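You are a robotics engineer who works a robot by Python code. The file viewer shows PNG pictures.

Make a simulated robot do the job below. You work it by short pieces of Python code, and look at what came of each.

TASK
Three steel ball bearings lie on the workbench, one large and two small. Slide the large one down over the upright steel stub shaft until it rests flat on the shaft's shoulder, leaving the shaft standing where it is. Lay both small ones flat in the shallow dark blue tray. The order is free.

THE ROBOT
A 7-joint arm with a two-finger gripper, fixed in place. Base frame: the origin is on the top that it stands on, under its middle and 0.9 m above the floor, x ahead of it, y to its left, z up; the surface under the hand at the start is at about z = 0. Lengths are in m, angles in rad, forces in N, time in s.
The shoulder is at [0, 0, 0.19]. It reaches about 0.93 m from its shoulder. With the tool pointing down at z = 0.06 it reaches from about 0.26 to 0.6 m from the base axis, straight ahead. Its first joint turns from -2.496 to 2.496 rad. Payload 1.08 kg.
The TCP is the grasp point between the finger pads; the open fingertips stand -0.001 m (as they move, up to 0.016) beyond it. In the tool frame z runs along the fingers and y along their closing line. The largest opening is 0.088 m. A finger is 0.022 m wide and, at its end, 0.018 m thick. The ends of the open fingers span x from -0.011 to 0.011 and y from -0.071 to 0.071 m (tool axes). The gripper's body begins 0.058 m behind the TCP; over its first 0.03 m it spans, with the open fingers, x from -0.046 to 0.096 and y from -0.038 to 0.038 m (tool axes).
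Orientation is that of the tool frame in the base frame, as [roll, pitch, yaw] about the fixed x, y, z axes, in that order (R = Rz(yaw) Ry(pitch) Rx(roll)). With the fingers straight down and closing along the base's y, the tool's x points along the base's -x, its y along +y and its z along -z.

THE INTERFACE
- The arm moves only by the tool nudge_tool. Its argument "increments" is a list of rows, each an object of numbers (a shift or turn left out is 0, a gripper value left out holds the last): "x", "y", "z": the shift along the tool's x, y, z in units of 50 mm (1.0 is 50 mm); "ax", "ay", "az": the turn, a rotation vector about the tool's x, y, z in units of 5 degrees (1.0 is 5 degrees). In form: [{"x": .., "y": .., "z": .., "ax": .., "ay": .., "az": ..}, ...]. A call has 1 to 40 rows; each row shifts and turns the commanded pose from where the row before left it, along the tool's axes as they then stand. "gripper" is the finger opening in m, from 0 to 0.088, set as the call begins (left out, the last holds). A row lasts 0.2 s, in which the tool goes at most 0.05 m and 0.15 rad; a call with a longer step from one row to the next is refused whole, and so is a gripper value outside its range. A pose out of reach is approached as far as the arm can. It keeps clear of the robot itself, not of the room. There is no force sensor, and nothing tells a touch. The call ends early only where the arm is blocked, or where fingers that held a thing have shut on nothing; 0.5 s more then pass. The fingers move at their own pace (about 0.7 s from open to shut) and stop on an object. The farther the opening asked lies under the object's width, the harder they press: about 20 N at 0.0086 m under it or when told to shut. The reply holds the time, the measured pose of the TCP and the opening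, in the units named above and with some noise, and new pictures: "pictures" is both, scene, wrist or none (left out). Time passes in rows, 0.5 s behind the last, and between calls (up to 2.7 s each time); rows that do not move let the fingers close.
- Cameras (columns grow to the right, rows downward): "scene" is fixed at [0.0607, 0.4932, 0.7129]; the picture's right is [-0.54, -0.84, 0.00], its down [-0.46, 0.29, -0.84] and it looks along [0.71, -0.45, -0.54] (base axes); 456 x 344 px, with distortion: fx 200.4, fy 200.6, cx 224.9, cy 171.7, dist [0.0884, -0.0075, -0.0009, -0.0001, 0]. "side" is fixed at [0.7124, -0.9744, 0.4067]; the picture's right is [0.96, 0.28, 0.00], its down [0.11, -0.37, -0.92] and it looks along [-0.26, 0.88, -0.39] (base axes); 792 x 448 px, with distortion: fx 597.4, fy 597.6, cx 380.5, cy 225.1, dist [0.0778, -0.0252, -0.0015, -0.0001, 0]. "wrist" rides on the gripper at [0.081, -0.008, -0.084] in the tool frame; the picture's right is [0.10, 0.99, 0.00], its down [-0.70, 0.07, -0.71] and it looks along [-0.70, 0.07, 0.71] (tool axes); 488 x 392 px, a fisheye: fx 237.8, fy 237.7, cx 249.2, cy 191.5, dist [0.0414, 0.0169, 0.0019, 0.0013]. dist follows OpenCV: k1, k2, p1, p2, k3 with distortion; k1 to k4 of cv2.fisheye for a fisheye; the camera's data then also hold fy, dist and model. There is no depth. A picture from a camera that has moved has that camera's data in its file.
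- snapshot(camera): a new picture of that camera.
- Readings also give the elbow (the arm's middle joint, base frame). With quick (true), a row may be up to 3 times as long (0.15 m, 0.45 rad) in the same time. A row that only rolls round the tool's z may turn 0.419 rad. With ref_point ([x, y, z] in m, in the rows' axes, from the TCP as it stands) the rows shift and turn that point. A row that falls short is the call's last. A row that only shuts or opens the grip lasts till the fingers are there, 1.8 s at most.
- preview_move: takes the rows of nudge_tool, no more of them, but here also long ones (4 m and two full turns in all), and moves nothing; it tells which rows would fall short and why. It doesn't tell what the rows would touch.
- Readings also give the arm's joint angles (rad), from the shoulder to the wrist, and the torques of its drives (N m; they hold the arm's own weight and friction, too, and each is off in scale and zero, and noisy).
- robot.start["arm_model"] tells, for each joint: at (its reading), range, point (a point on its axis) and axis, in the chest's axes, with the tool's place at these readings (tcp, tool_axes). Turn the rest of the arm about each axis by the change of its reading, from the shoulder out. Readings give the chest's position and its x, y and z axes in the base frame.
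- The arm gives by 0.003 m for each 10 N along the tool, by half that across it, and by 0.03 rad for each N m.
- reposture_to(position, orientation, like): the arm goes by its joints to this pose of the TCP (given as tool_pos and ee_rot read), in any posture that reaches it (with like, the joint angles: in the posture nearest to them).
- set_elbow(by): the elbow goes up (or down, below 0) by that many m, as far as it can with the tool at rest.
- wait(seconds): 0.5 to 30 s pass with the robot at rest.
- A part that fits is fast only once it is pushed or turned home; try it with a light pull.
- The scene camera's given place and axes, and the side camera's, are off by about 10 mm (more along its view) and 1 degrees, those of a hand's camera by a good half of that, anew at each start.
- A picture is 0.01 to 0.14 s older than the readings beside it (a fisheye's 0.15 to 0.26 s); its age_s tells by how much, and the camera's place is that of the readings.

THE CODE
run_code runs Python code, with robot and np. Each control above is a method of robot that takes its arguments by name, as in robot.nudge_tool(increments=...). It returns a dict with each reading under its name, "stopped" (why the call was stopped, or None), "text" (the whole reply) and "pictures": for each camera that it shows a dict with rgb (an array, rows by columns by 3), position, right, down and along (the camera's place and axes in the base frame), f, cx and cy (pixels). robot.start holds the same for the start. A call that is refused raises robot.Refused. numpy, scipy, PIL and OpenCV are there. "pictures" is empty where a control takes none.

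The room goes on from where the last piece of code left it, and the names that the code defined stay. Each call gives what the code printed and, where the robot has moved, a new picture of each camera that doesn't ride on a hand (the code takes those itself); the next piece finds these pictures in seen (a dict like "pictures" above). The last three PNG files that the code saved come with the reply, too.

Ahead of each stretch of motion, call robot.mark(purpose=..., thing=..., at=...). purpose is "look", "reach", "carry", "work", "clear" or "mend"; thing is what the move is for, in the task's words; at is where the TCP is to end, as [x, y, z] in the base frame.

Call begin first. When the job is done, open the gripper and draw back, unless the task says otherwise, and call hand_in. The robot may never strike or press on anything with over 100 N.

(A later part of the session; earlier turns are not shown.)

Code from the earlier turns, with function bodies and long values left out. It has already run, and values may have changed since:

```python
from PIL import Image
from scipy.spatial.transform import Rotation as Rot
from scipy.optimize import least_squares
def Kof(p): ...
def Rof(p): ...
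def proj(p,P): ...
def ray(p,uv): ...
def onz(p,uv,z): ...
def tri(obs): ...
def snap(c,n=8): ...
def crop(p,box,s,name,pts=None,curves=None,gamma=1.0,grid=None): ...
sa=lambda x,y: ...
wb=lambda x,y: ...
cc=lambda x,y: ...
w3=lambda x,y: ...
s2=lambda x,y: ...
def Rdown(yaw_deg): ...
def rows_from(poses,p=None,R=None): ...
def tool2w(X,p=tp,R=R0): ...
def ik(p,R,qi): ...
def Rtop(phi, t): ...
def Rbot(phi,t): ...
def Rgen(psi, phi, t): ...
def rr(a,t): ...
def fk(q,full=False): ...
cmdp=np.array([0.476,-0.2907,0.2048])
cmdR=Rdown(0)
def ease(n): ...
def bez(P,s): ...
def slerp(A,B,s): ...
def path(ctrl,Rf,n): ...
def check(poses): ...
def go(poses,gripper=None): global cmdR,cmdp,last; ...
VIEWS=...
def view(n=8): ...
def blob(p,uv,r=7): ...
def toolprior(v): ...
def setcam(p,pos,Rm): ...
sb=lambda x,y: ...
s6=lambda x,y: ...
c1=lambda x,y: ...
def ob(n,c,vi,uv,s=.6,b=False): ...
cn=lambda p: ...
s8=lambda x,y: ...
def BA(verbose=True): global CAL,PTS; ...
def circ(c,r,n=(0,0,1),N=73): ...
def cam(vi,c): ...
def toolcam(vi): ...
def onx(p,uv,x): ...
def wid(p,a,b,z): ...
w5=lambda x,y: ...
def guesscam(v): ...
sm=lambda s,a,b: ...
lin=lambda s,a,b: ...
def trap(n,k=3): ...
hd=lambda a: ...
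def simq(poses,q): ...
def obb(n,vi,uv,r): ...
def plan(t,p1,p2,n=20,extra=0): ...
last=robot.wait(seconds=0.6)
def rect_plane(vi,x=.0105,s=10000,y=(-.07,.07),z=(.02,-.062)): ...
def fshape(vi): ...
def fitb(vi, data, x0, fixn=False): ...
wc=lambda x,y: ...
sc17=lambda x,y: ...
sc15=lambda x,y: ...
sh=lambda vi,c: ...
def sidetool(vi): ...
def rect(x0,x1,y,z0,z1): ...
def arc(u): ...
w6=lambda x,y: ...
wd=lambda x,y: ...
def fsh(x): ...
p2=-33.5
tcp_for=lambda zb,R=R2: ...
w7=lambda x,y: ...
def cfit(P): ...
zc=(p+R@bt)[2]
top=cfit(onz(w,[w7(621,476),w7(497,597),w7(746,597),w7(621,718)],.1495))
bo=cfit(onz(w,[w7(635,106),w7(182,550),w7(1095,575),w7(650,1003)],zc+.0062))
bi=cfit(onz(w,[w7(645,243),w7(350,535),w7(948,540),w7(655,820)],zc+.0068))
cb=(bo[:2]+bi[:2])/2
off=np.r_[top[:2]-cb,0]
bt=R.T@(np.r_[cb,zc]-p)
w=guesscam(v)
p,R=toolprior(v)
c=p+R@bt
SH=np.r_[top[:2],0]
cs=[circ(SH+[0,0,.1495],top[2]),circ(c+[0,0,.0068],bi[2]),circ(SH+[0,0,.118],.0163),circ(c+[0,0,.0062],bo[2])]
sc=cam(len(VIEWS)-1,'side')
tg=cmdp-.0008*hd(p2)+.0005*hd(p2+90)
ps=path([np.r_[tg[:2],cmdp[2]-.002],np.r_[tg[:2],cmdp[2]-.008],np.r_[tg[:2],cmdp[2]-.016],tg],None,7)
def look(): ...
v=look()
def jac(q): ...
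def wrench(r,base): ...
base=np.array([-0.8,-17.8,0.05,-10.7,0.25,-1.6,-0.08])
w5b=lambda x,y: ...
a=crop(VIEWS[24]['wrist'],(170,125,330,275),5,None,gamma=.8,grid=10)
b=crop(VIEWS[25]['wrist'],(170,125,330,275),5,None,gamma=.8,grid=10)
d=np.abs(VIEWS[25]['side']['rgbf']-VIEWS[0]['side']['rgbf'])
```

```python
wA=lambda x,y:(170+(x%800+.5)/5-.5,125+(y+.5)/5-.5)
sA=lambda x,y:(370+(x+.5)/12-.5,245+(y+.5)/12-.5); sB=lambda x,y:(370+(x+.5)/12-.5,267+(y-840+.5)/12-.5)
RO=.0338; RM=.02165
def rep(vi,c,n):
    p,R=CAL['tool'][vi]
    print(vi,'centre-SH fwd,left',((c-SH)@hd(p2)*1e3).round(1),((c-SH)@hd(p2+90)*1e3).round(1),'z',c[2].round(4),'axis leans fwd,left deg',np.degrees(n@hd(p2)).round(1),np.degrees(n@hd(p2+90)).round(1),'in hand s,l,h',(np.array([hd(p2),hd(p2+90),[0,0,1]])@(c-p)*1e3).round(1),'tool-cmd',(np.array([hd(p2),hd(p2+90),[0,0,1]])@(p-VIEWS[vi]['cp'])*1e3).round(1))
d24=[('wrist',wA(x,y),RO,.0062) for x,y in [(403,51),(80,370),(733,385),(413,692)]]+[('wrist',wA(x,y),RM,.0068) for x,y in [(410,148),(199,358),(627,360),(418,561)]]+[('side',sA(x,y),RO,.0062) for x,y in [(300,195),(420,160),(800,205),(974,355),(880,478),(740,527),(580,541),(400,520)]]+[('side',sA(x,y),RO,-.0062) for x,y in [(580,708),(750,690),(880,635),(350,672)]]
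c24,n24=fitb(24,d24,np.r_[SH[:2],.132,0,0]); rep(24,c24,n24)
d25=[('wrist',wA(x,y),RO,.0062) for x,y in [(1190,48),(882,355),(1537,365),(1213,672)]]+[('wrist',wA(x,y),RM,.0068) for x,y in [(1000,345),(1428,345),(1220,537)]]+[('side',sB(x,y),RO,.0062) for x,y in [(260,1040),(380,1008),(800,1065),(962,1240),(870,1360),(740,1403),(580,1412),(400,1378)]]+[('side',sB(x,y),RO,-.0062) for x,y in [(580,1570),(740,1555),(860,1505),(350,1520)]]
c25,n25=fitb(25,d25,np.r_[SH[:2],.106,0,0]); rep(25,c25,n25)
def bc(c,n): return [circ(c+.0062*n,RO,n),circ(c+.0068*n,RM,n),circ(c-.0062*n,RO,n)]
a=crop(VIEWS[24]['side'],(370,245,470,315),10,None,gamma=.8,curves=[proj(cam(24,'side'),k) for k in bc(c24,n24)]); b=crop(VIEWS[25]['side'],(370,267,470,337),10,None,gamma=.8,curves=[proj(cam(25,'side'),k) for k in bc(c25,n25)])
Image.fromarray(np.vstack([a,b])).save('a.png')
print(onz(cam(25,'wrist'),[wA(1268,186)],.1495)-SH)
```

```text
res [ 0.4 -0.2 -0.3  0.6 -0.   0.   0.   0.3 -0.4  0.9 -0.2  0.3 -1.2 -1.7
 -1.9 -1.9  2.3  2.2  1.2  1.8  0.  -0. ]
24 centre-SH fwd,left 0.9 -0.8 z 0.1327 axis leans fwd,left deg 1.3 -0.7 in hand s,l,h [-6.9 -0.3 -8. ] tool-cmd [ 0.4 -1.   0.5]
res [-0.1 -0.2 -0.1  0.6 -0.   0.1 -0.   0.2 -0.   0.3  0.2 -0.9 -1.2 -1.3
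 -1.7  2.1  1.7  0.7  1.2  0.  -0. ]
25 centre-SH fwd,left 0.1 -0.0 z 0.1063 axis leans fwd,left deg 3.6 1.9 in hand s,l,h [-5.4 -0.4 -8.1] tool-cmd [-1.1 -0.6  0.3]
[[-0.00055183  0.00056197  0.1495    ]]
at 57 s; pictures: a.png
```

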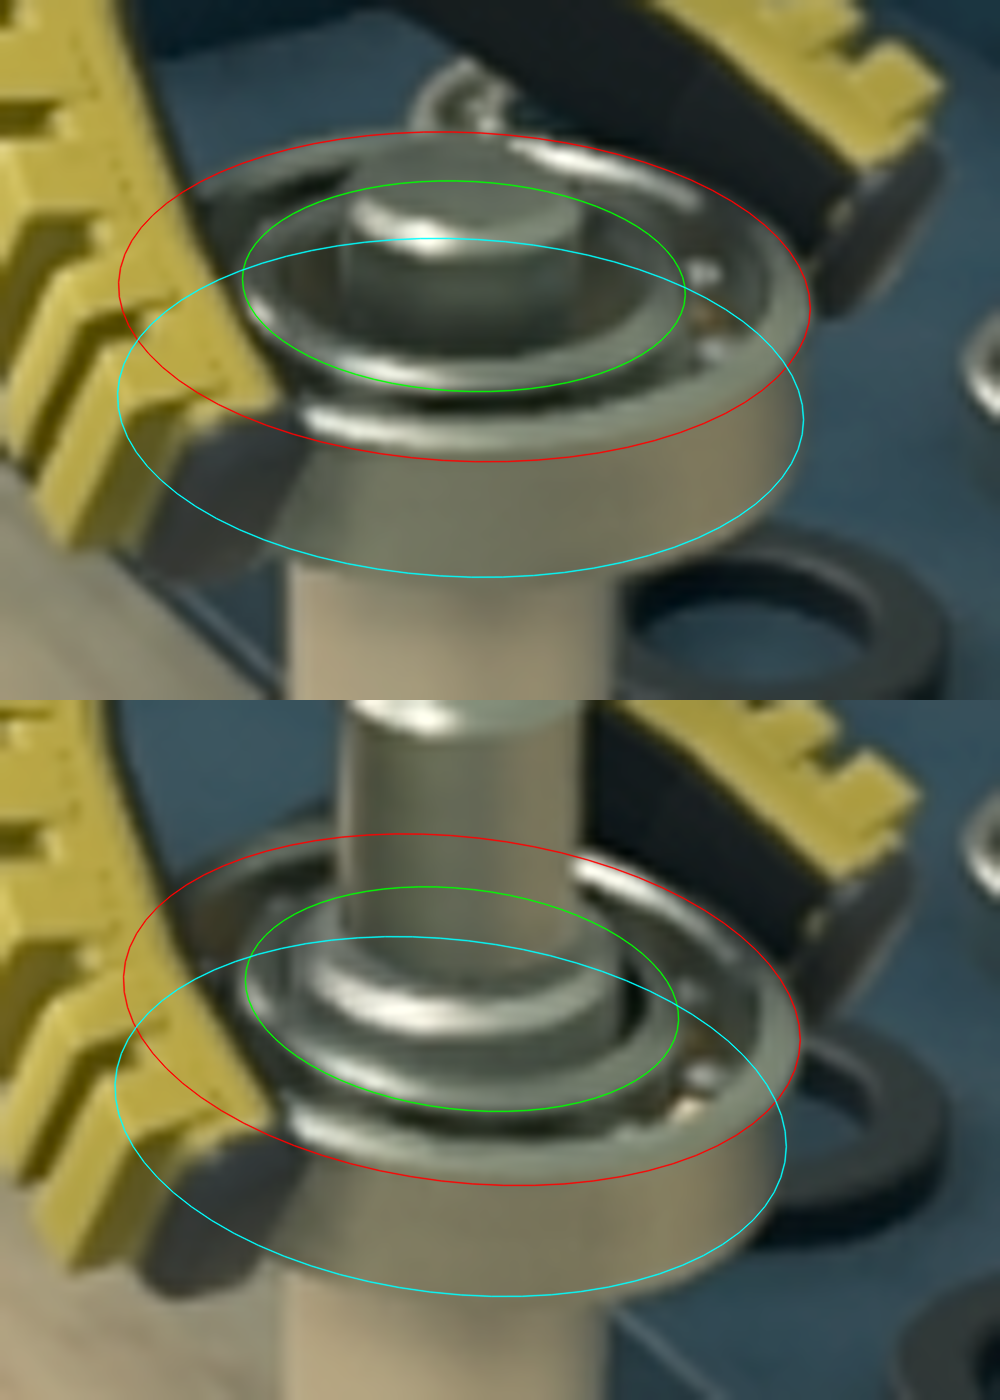

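```python
p,R=CAL['tool'][25]; bt=R.T@(c25-p)
cc0=cmdp+cmdR@bt
def slide(z0,z1,R1,sh,n,k=.5):
    c0=cmdp+cmdR@bt; A=cmdR.copy(); out=[]
    for u in trap(n,2.5):
        f=sm(u,0,k); Rk=slerp(A,R1,f); c=c0+sh*f+[0,0,(z1-c0[2])*u]; out.append((c-Rk@bt,Rk))
    return out
for tt_,ph_ in [(65,-33.5),(65,-32),(64.5,-33.5),(64.5,-35)]:
    R3=Rot.from_rotvec(hd(p2)*np.radians(1.5)).as_matrix()@Rtop(ph_,tt_)
    ps=slide(None,.036,R3,-.0005*hd(p2+90),20,.25); print(tt_,ph_); check(ps)
    print(np.c_[simq(ps,np.array(last['joint angles'])),[(p+R@bt)[2]-.007 for p,R in ps]][1::2].round(3))
```

```text
65 -33.5
max step 0.004 max turn 0.015 every row is in reach
[[ 0.76   0.558 -0.058  0.084  1.006  0.02   2.1    0.     0.096]
 [ 0.851  0.574 -0.116  0.071  1.013  0.01   2.098  0.     0.088]
 [ 0.876  0.588 -0.131  0.059  1.012  0.008  2.094  0.     0.08 ]
 [ 0.861  0.598 -0.121  0.051  1.008  0.01   2.092  0.     0.072]
 [ 0.841  0.609 -0.106  0.042  1.006  0.013  2.091  0.     0.064]
 [ 0.813  0.619 -0.088  0.032  1.004  0.018  2.092  0.     0.056]
 [ 0.774  0.631 -0.061  0.02   1.003  0.024  2.098  0.     0.048]
 [ 0.706  0.645 -0.016  0.004  0.999  0.035  2.12   0.     0.04 ]
 [ 0.677  0.66   0.003 -0.012  0.912  0.043  2.218  0.109  0.032]
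 [ 0.677  0.66   0.003 -0.009  0.988  0.04   2.141  0.226  0.029]]
65 -32
max step 0.004 max turn 0.017 every row is in reach
[[ 0.764  0.558 -0.06   0.083  1.006  0.02   2.099  0.     0.096]
 [ 0.87   0.577 -0.125  0.067  1.01   0.017  2.088  0.     0.088]
 [ 0.899  0.593 -0.14   0.053  1.006  0.018  2.081  0.     0.08 ]
 [ 0.883  0.603 -0.129  0.044  1.002  0.021  2.078  0.     0.072]
 [ 0.862  0.613 -0.114  0.035  0.999  0.024  2.078  0.     0.064]
 [ 0.834  0.624 -0.095  0.025  0.996  0.029  2.08   0.     0.056]
 [ 0.795  0.636 -0.069  0.013  0.995  0.035  2.087  0.     0.048]
 [ 0.729  0.65  -0.025 -0.003  0.991  0.046  2.11   0.     0.04 ]
 [ 0.685  0.66   0.004 -0.013  1.036  0.052  2.08   0.161  0.032]
 [ 0.685  0.66   0.004 -0.01   1.103  0.05   2.013  0.278  0.029]]
64.5 -33.5
max step 0.004 max turn 0.012 every row is in reach
[[ 0.757  0.558 -0.055  0.084  1.006  0.02   2.101  0.     0.096]
 [ 0.829  0.572 -0.102  0.072  1.014  0.013  2.099  0.     0.088]
 [ 0.849  0.585 -0.114  0.062  1.014  0.012  2.097  0.     0.08 ]
 [ 0.834  0.595 -0.102  0.053  1.011  0.014  2.095  0.     0.072]
 [ 0.812  0.606 -0.088  0.044  1.008  0.018  2.095  0.     0.064]
 [ 0.783  0.617 -0.067  0.034  1.006  0.023  2.098  0.     0.056]
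 [ 0.738  0.629 -0.037  0.021  1.003  0.03   2.107  0.     0.048]
 [ 0.652  0.646  0.02   0.     0.972  0.045  2.166  0.     0.04 ]
 [ 0.677  0.66   0.003 -0.014  0.817  0.046  2.313  0.13   0.032]
 [ 0.677  0.66   0.003 -0.011  0.882  0.043  2.248  0.245  0.029]]
64.5 -35
max step 0.004 max turn 0.015 every row is in reach
[[ 7.530e-01  5.580e-01 -5.300e-02  8.400e-02  1.006e+00  2.000e-02
   2.102e+00  0.000e+00  9.600e-02]
 [ 8.050e-01  5.700e-01 -9.000e-02  7.600e-02  1.018e+00  7.000e-03
   2.108e+00  0.000e+00  8.800e-02]
 [ 8.180e-01  5.810e-01 -9.900e-02  6.800e-02  1.020e+00  3.000e-03
   2.110e+00  0.000e+00  8.000e-02]
 [ 8.030e-01  5.910e-01 -8.800e-02  6.000e-02  1.017e+00  5.000e-03
   2.108e+00  0.000e+00  7.200e-02]
 [ 7.810e-01  6.020e-01 -7.300e-02  5.000e-02  1.015e+00  9.000e-03
   2.107e+00  0.000e+00  6.400e-02]
 [ 7.490e-01  6.130e-01 -5.100e-02  4.000e-02  1.014e+00  1.400e-02
   2.110e+00  0.000e+00  5.600e-02]
 [ 6.990e-01  6.250e-01 -1.700e-02  2.700e-02  1.012e+00  2.200e-02
   2.121e+00  0.000e+00  4.800e-02]
 [ 6.090e-01  6.460e-01  4.200e-02  2.000e-03  9.120e-01  4.000e-02
   2.251e+00  0.000e+00  4.000e-02]
 [ 6.690e-01  6.600e-01  3.000e-03 -1.400e-02  6.260e-01  3.900e-02
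   2.517e+00  9.300e-02  3.200e-02]
 [ 6.690e-01  6.600e-01  2.000e-03 -1.100e-02  6.890e-01  3.600e-02
   2.454e+00  2.090e-01  2.900e-02]]
at 57 s; pictures: scene, side
```

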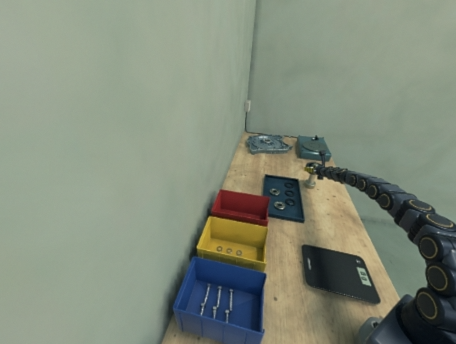

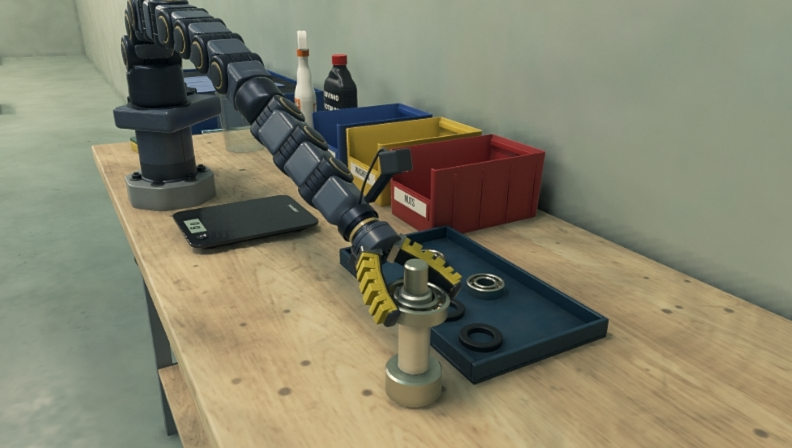

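```python
R3=Rot.from_rotvec(hd(p2)*np.radians(1.5)).as_matrix()@Rtop(-33.5,65)
ps=slide(None,.080,R3,-.0005*hd(p2+90),9,.55); check(ps)
go(ps)
wrench(last,np.array([-0.8,-17.3,0.05,-10.6,0.25,-1.5,-0.08]))
v=look()
```

```text
max step 0.0039 max turn 0.016 every row is in reach
t: 60.0
tool_pos: [0.6064, -0.4631, 0.0879]
ee_rot: [-3.074, -1.133, -0.644]
gripper_width: 0.0656
joint angles: [0.883, 0.597, -0.134, 0.054, 1.019, 0.009, 2.08]
joint torques: [-1.01, -22.87, -0.41, -16.93, 0.21, -2.75, -0.03]
elbow: [0.3056, -0.2673, 0.2544]
joints allow a turn about the tool's z of: [1.745, -6.283]
chest position: [-0.0, -0.0001, 0.2754]
chest axes: [[1.0, 0.0, -0.0001], [0.0, 1.0, 0.0001], [0.0001, -0.0001, 1.0]]
stopped None cmd [ 0.6065 -0.4631  0.0883] err mm [-0.1  0.  -0.4] rot err deg [ 0.14 -0.05  0.11]
force on hand fwd,left,up [-6.5  0.  -0.6] moment [-0.018  0.008  0.021] res [ 0.09  0.05 -0.18 -0.02 -0.08 -0.03  0.03]
view 26
pred off -0.0009198903608974769 5.7796899844336334e-06 bottom 0.07319651485895798
at 60 s; pictures: scene, side, b.png, c.png
```

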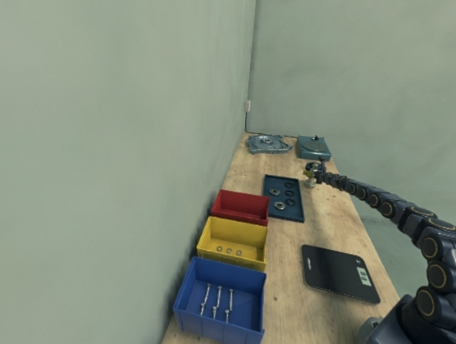

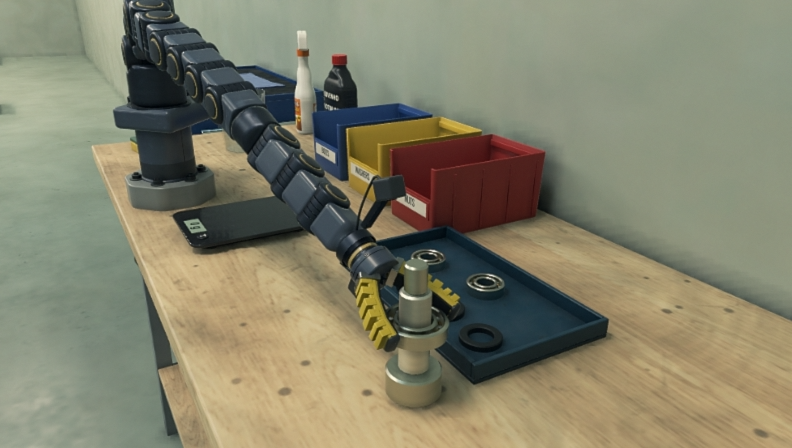

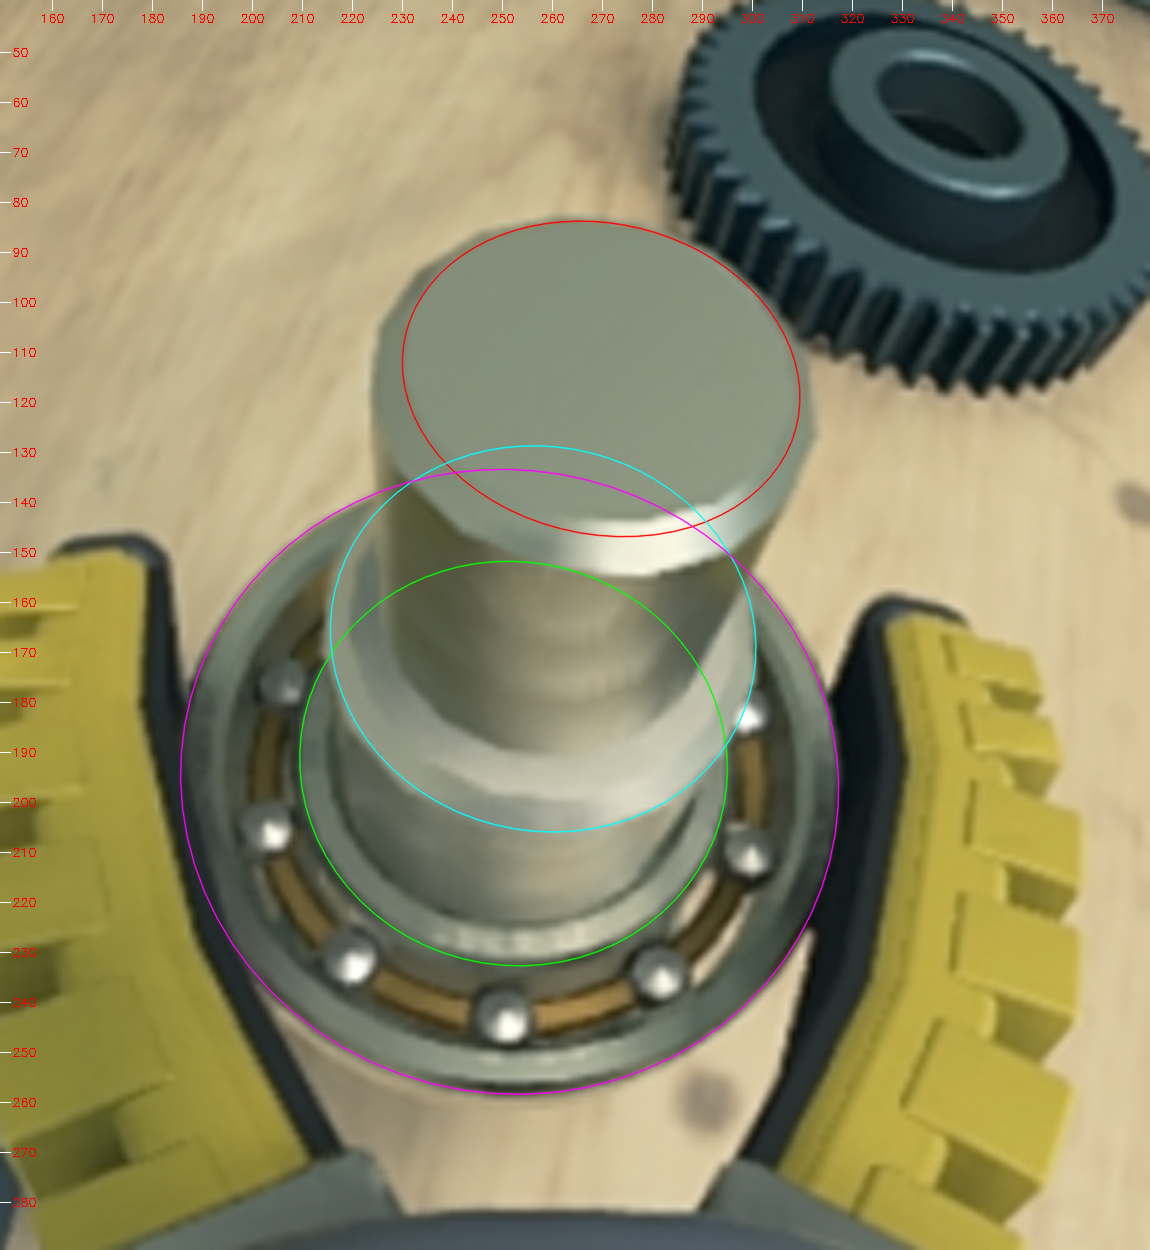

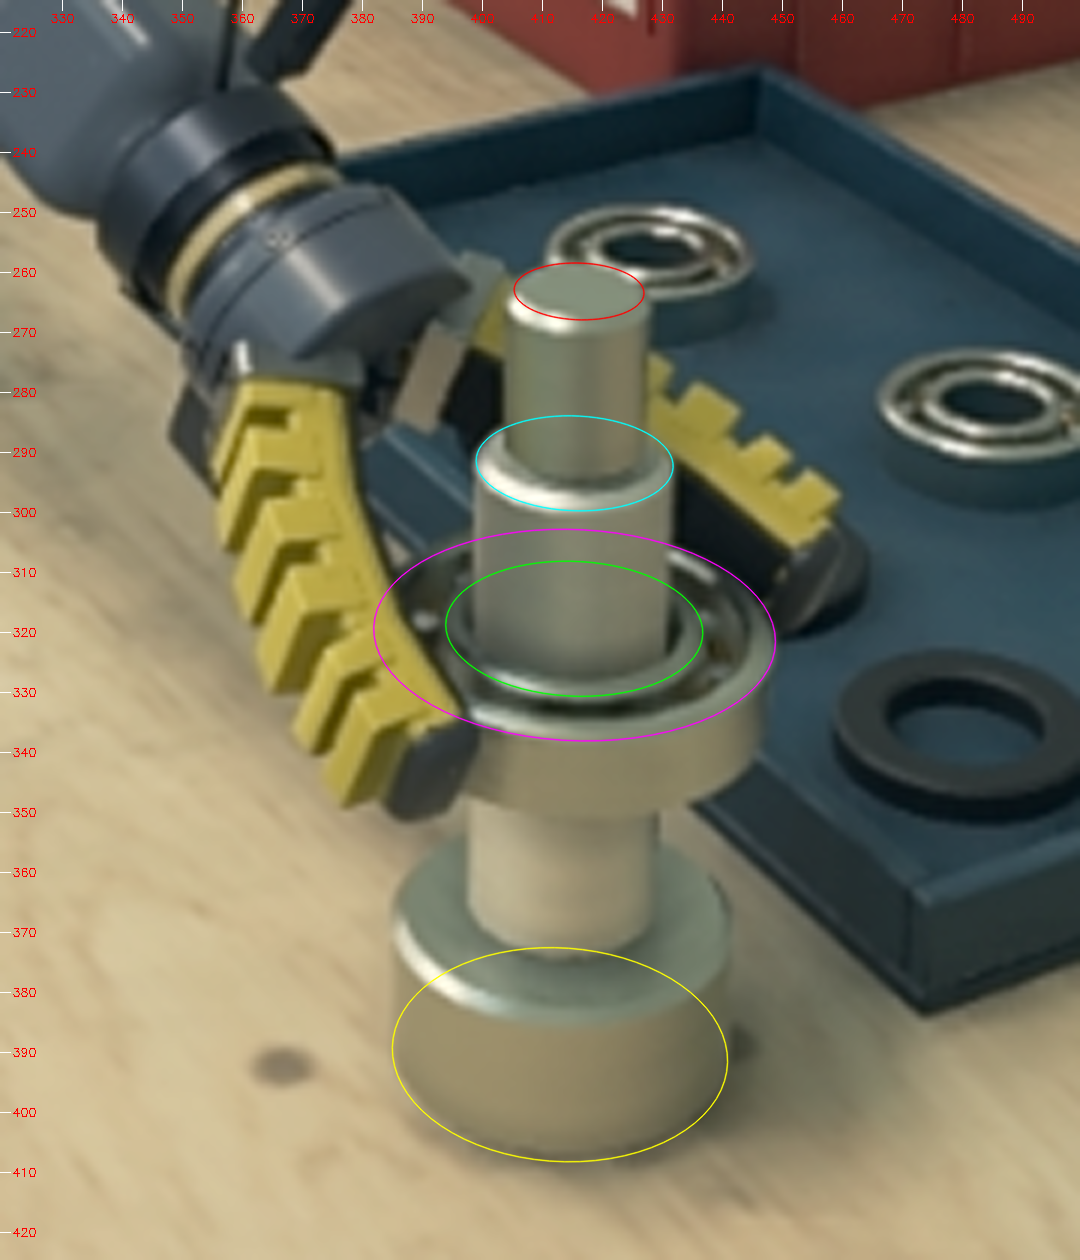

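```python
ps=slide(None,.0372,R3,-.0013*hd(p2),12,.15); check(ps)
robot.mark(purpose='work',thing='large ball bearing down to the shaft shoulder',at=ps[-1][0].tolist())
go(ps)
wrench(last,np.array([-0.8,-17.0,0.05,-10.6,0.25,-1.5,-0.08]))
v=look()
crop(v['side'],(350,310,480,425),9,'a.png',gamma=.8,grid=10)
```

```text
max step 0.0045 max turn 0.0 every row is in reach
t: 62.8
tool_pos: [0.6052, -0.4633, 0.0476]
ee_rot: [-3.076, -1.134, -0.646]
gripper_width: 0.0656
joint angles: [0.709, 0.654, -0.017, -0.002, 1.023, 0.037, 2.096]
joint torques: [-0.2, -17.88, -0.28, -10.91, 0.23, -1.61, -0.01]
elbow: [0.3069, -0.2535, 0.2068]
joints allow a turn about the tool's z of: [1.047, -5.061]
chest position: [-0.0, -0.0001, 0.2754]
chest axes: [[1.0, 0.0, 0.0], [0.0, 1.0, 0.0], [0.0, 0.0, 1.0]]
stopped None cmd [ 0.6055 -0.4624  0.0455] err mm [-0.3 -0.9  2.1] rot err deg [ 0.06 -0.07 -0.11]
force on hand fwd,left,up [ 2.8  0.1 -1.5] moment [-0.04   0.008  0.027] res [ 0.39  0.01 -0.6   0.04 -0.07 -0.04  0.02]
view 27
pred off -5.342087742164877e-05 0.00038732684840984396 bottom 0.03186899300993041
at 63 s; pictures: scene, side, b.png, c.png, a.png
```

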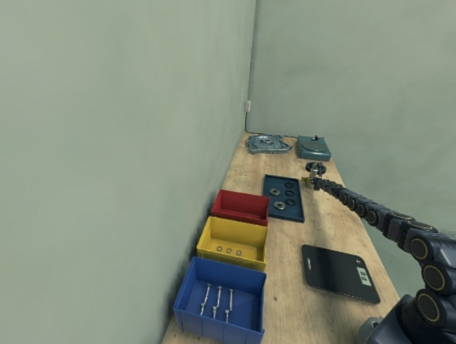

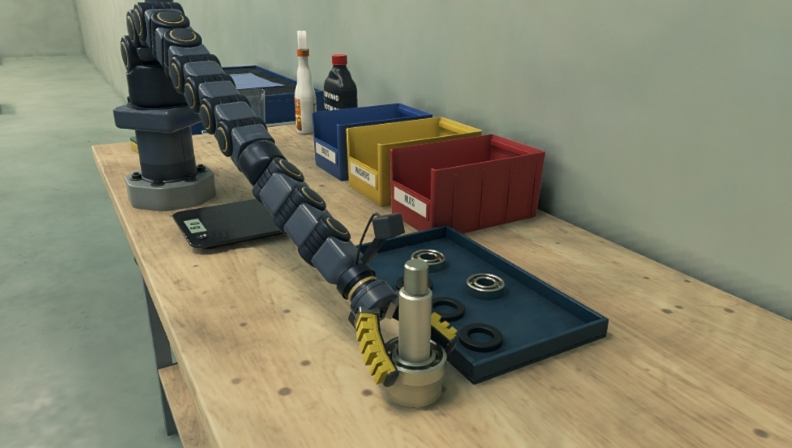

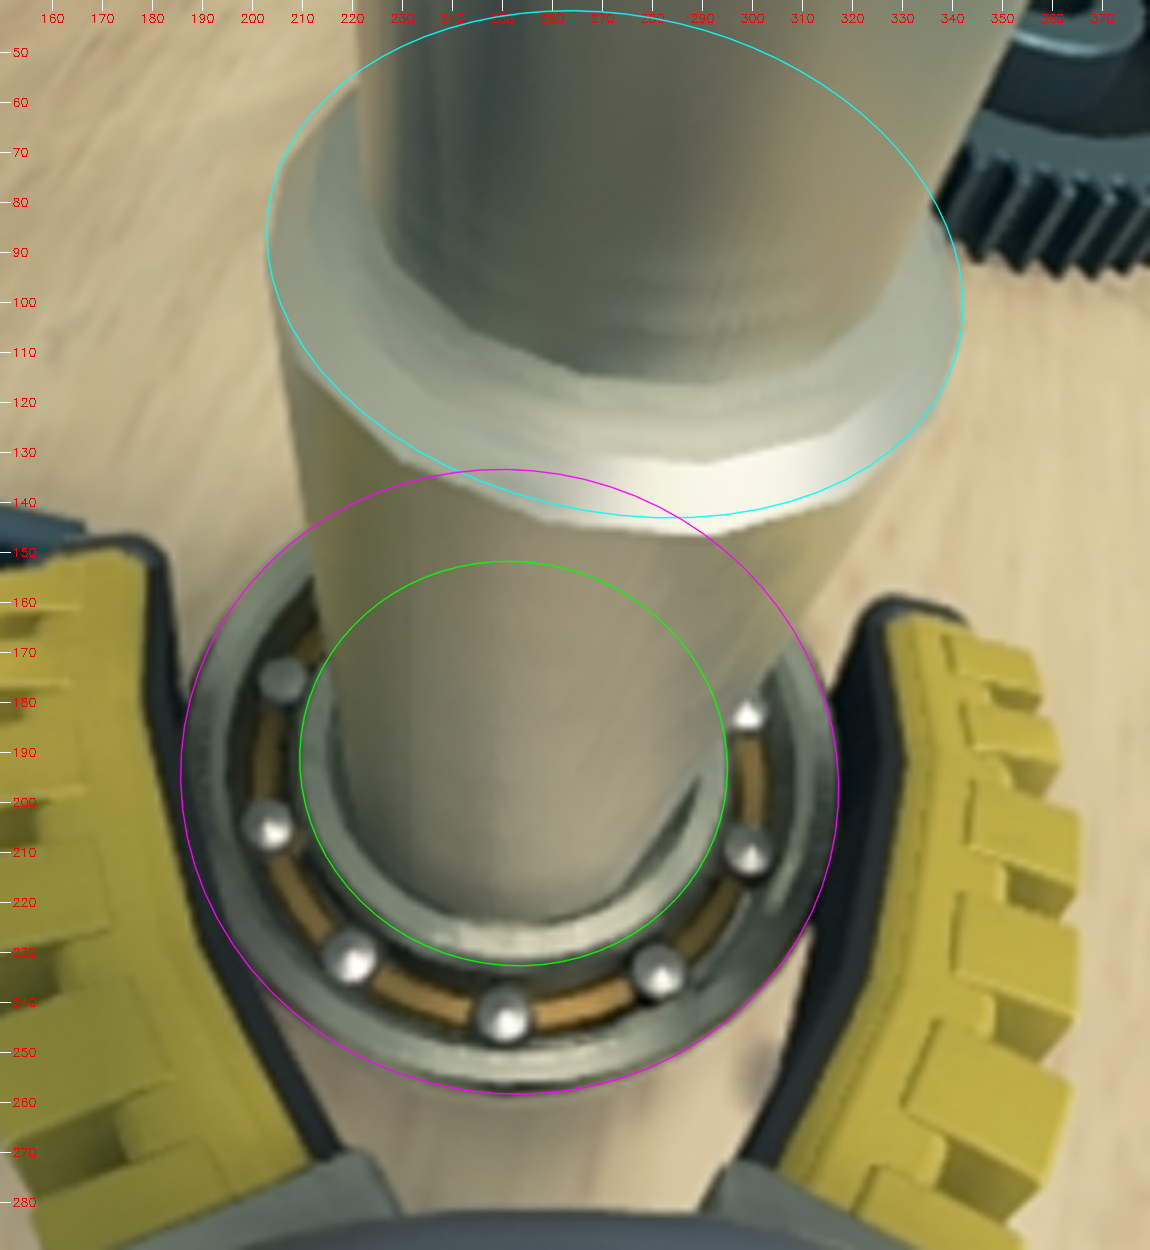

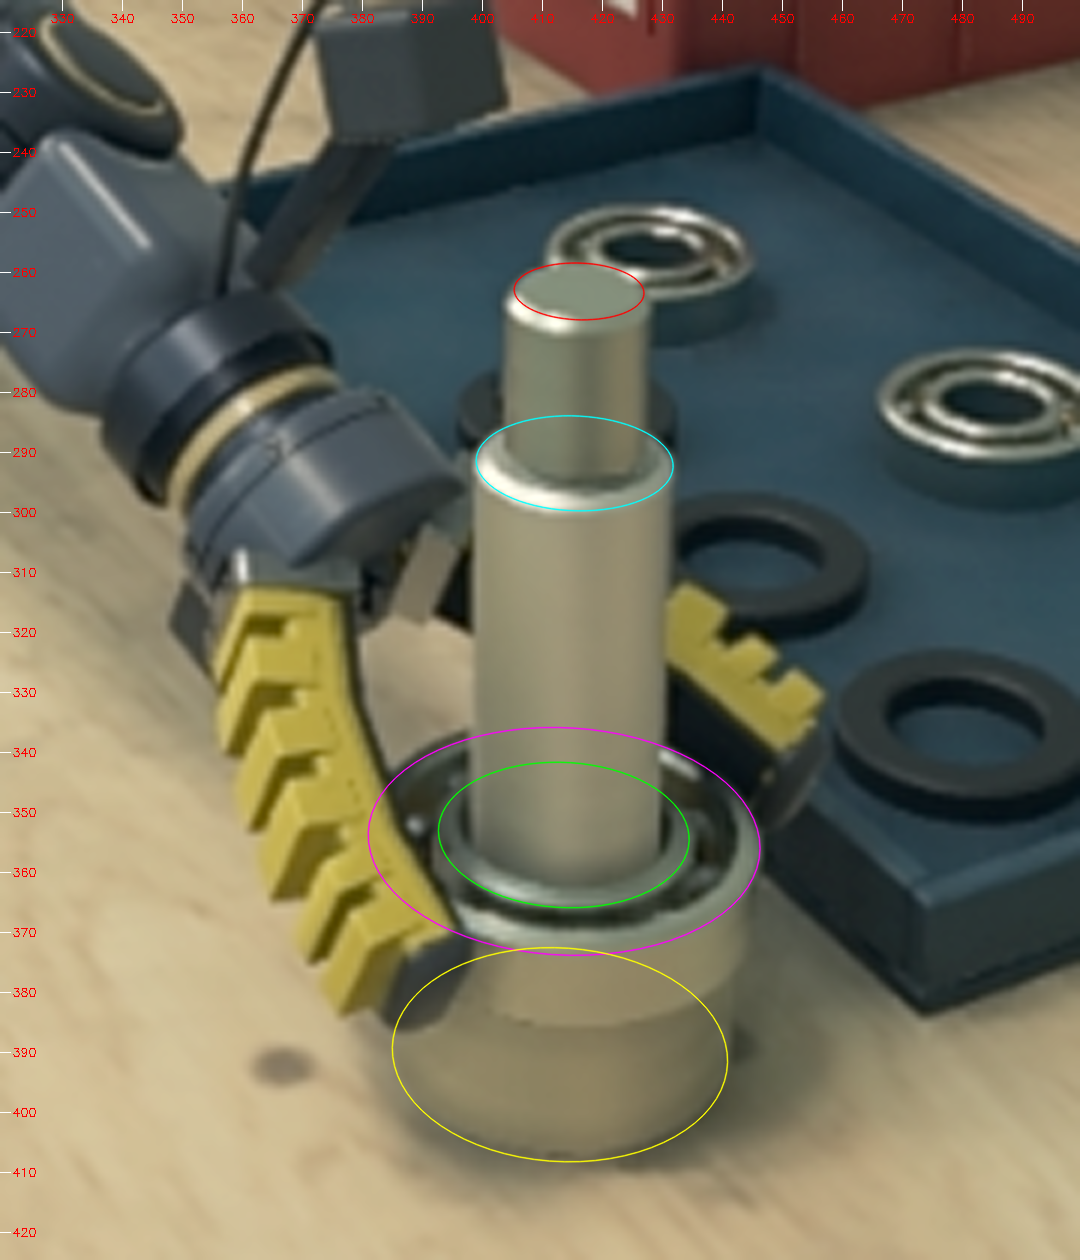

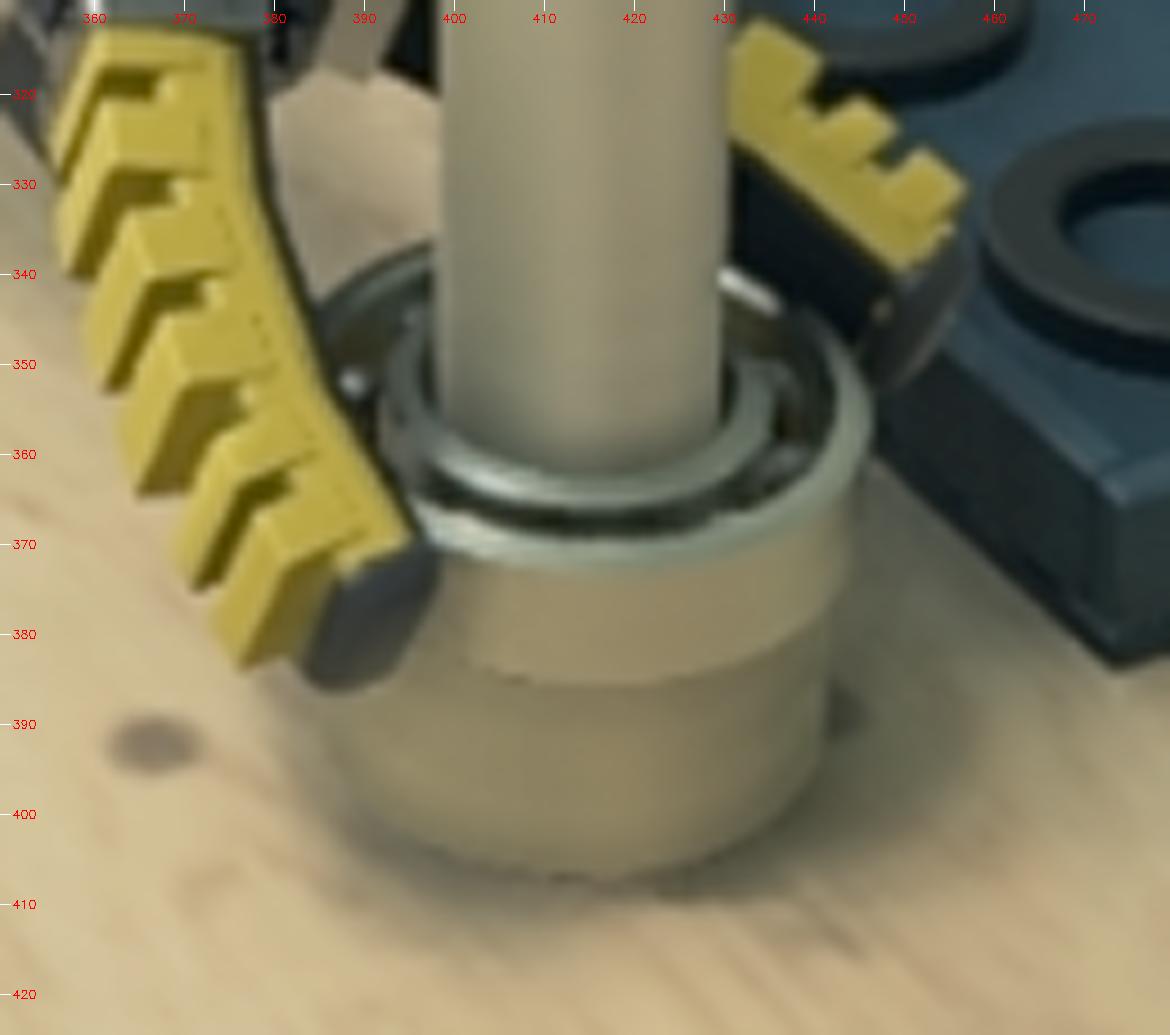

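```python
end=cmdp-.085*hd(p2)+[0,0,.075]
robot.mark(purpose='clear',thing='large ball bearing on the shaft shoulder',at=end.tolist())
go([(cmdp,cmdR)],gripper=.078)
v=view()
sc=cam(len(VIEWS)-1,'side')
cs=[circ(SH+[0,0,.0305+.0135],RO),circ(SH+[0,0,.0305],RO),circ(SH+[0,0,.1495],top[2])]
a=crop(VIEWS[27]['side'],(350,310,480,425),6,None,gamma=.8,grid=10); b=crop(sc,(350,310,480,425),6,None,gamma=.8,grid=10)
Image.fromarray(np.hstack([a,b])).save('a.png')
crop(sc,(350,245,480,425),7,'b.png',gamma=.8,curves=[proj(sc,k) for k in cs])
crop(v['wrist'],(0,0,488,392),3,'c.png')
ps=path([cmdp-.03*hd(p2)+[0,0,.015],end],Rtop(-33.5,48),12); check(ps)
print(simq(ps,np.array(last['joint angles'])).round(2)); print(np.array([[(p+R@[.103,-.008,-.093]-SH)@hd(p2),(p+R@[.089,-.008,-.08])[2]] for p,R in ps]).round(3))
```

```text
t: 63.5
tool_pos: [0.6055, -0.464, 0.0467]
ee_rot: [-3.076, -1.134, -0.646]
gripper_width: 0.0786
joint angles: [0.709, 0.654, -0.016, -0.003, 1.023, 0.037, 2.096]
joint torques: [-0.36, -11.3, -0.19, -4.58, 0.22, -0.53, -0.06]
elbow: [0.3073, -0.2563, 0.2041]
joints allow a turn about the tool's z of: [1.047, -5.061]
chest position: [-0.0, -0.0001, 0.2754]
chest axes: [[1.0, 0.0, 0.0], [0.0, 1.0, 0.0], [0.0, 0.0, 1.0]]
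stopped None cmd [ 0.6055 -0.4624  0.0455] err mm [ 0.  -1.6  1.2] rot err deg [ 0.06 -0.07 -0.11]
view 28
max step 0.0159 max turn 0.039 every row is in reach
[[ 0.67  0.66  0.01 -0.    1.01  0.04  2.12  0.  ]
 [ 0.77  0.64 -0.06  0.02  1.01  0.02  2.09  0.  ]
 [ 0.85  0.62 -0.11  0.05  1.    0.01  2.08  0.  ]
 [ 0.9   0.59 -0.15  0.08  1.01  0.    2.08  0.  ]
 [ 0.94  0.57 -0.17  0.11  1.02 -0.    2.1   0.  ]
 [ 0.97  0.54 -0.2   0.14  1.03 -0.01  2.11  0.  ]
 [ 0.98  0.51 -0.21  0.17  1.05 -0.    2.13  0.  ]
 [ 0.98  0.48 -0.22  0.19  1.07  0.    2.15  0.  ]
 [ 0.98  0.45 -0.23  0.22  1.08  0.01  2.16  0.  ]
 [ 0.97  0.43 -0.23  0.23  1.09  0.01  2.17  0.  ]
 [ 0.96  0.42 -0.22  0.24  1.09  0.02  2.18  0.  ]
 [ 0.96  0.42 -0.22  0.25  1.09  0.02  2.18  0.  ]]
[[-0.036  0.161]
 [-0.037  0.163]
 [-0.039  0.167]
 [-0.042  0.173]
 [-0.047  0.18 ]
 [-0.052  0.19 ]
 [-0.058  0.201]
 [-0.065  0.213]
 [-0.071  0.223]
 [-0.076  0.232]
 [-0.079  0.238]
 [-0.08   0.24 ]]
at 63 s; pictures: scene, side, a.png, b.png, c.png
```

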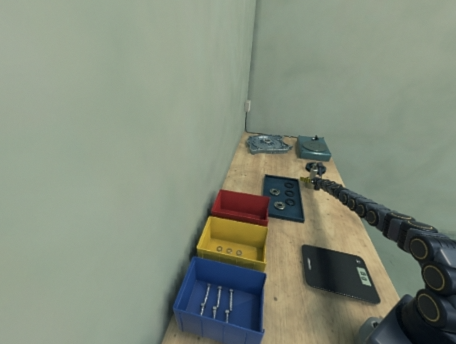

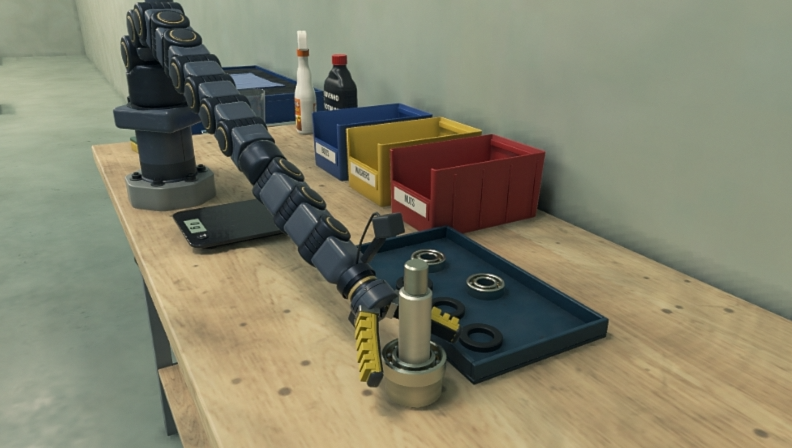

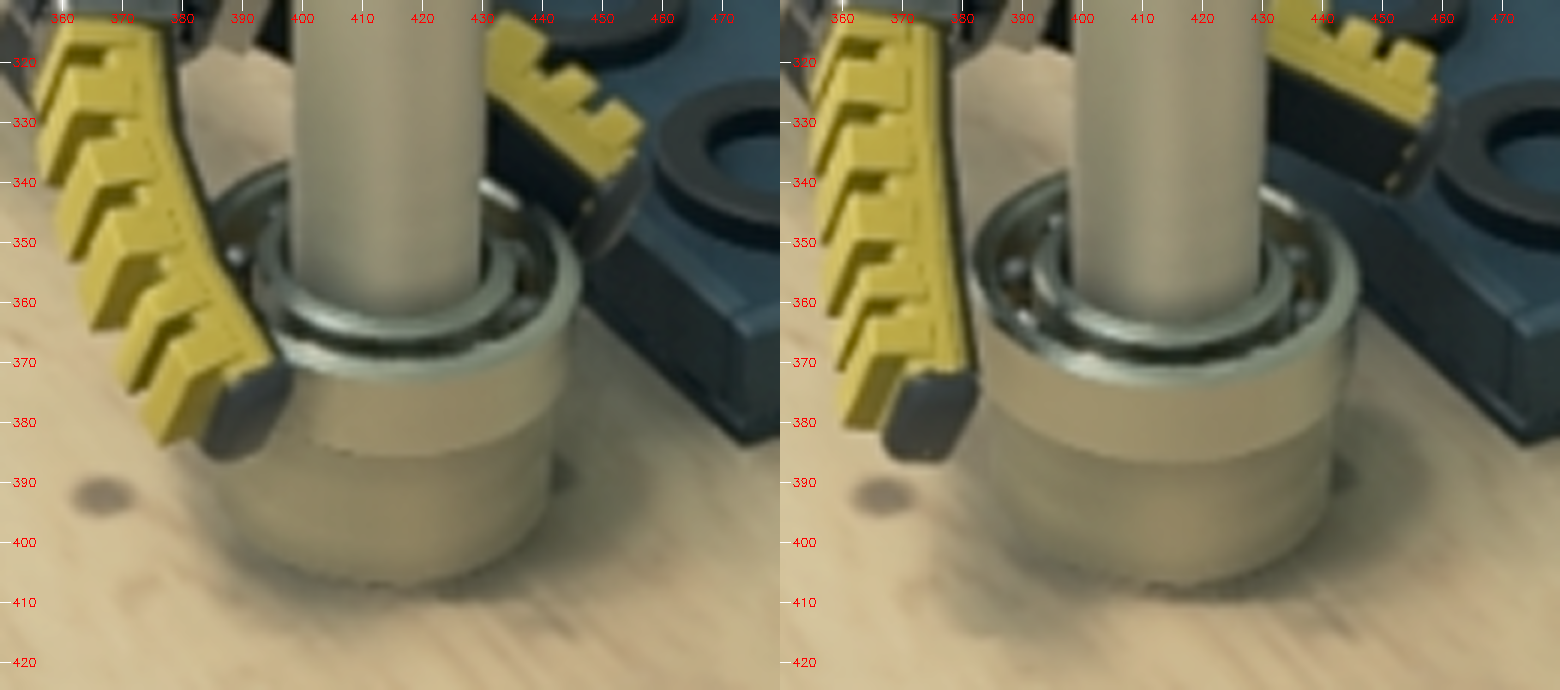

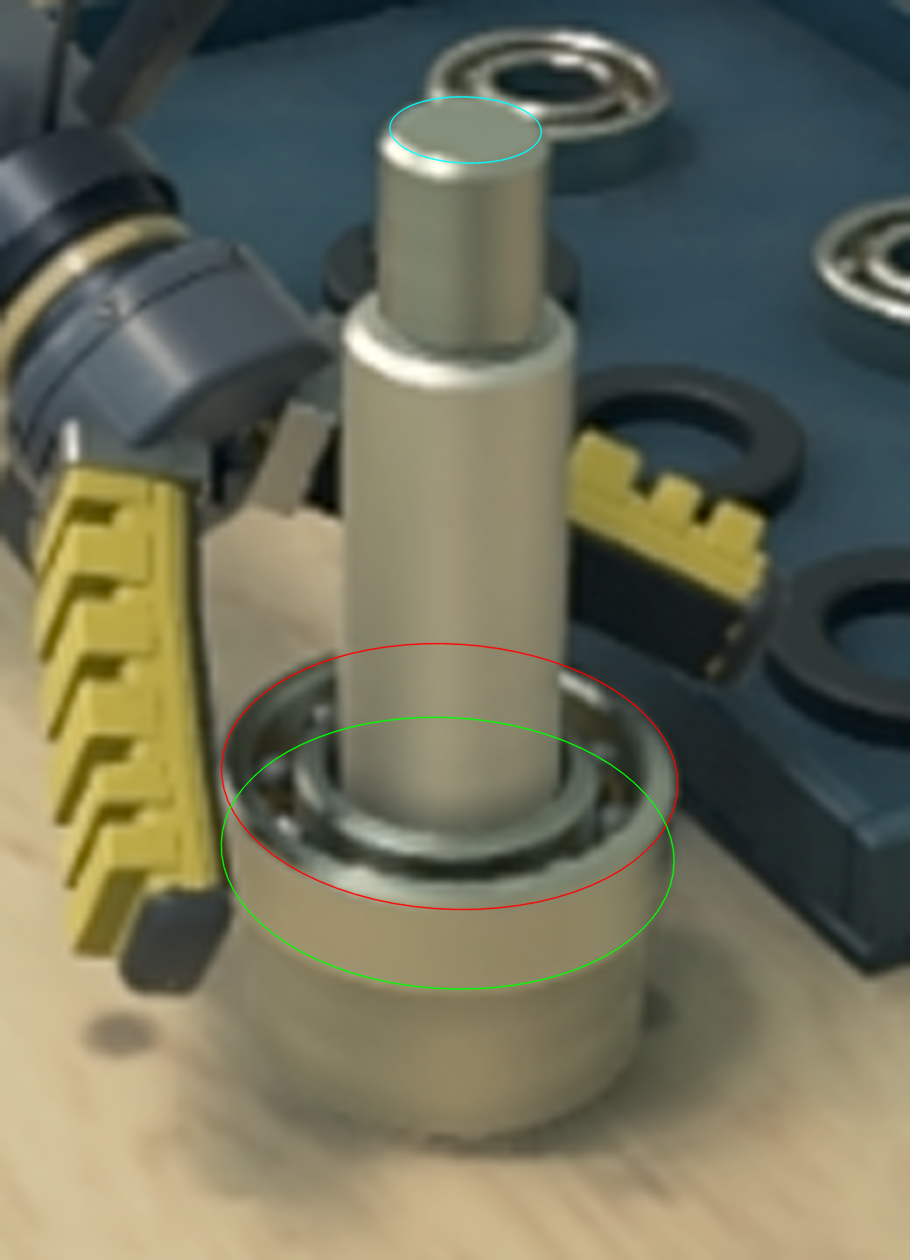

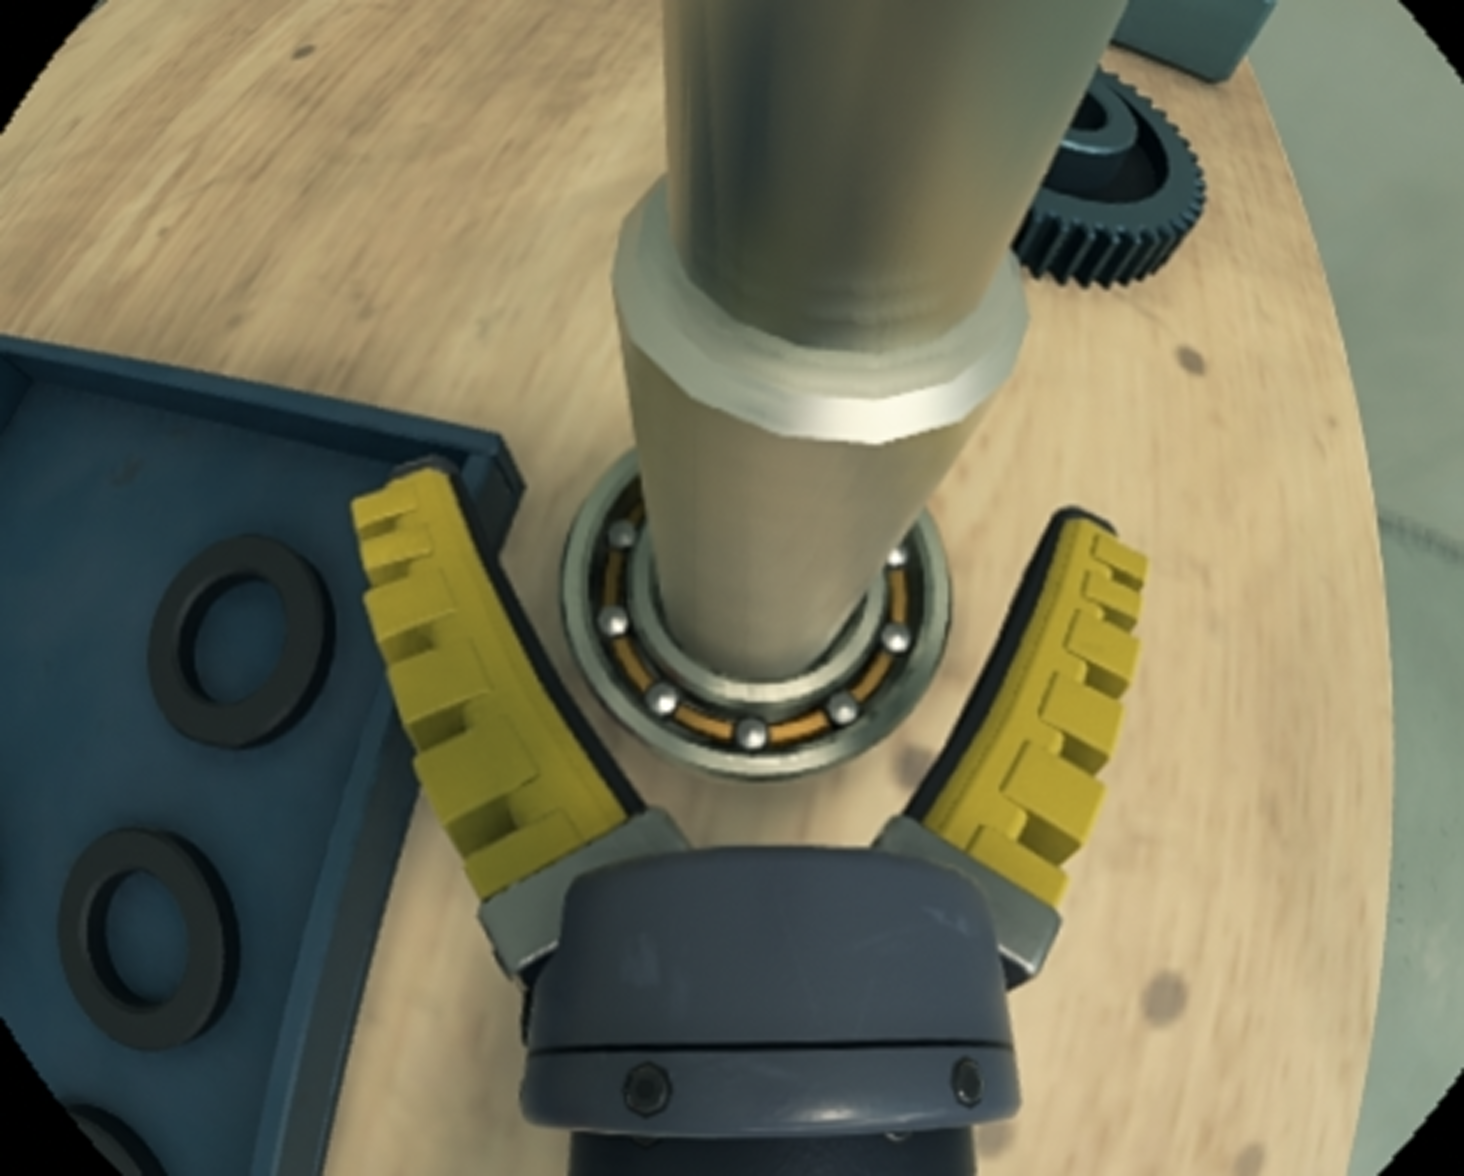

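```python
end=cmdp-.10*hd(p2)+[0,0,.09]
ps=path([cmdp-.03*hd(p2)+[0,0,.018],end],Rtop(-33.5,45),11); check(ps)
robot.mark(purpose='clear',thing='large ball bearing on the shaft shoulder',at=end.tolist())
go(ps)
v=view()
a=crop(VIEWS[0]['side'],(325,210,625,425),3,None,gamma=.8); b=crop(v['side'],(325,210,625,425),3,None,gamma=.8)
Image.fromarray(np.hstack([a,b])).save('a.png')
crop(v['wrist'],(0,0,488,392),3,'b.png',gamma=.85)
d=np.abs(v['side']['rgbf']-VIEWS[0]['side']['rgbf']); crop(dict(rgb=np.clip(d*3,0,255).astype(np.uint8)),(0,0,792,448),2,'c.png')
```

```text
max step 0.0209 max turn 0.05 every row is in reach
t: 66.4
tool_pos: [0.5235, -0.4076, 0.1367]
ee_rot: [-3.138, -0.788, -0.588]
gripper_width: 0.0786
joint angles: [0.754, 0.386, -0.056, 0.284, 0.929, 0.033, 2.204]
joint torques: [-0.74, -10.68, 0.4, -4.11, 0.18, -0.5, -0.11]
elbow: [0.2902, -0.2413, 0.4105]
joints allow a turn about the tool's z of: [0.698, -6.283]
chest position: [-0.0, -0.0001, 0.2754]
chest axes: [[1.0, 0.0, 0.0], [0.0, 1.0, 0.0], [0.0, 0.0, 1.0]]
stopped None cmd [ 0.5221 -0.4072  0.1355] err mm [ 1.4 -0.4  1.2] rot err deg [ 0.04 -0.2  -0.04]
view 29
at 66 s; pictures: scene, side, a.png, b.png, c.png
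```

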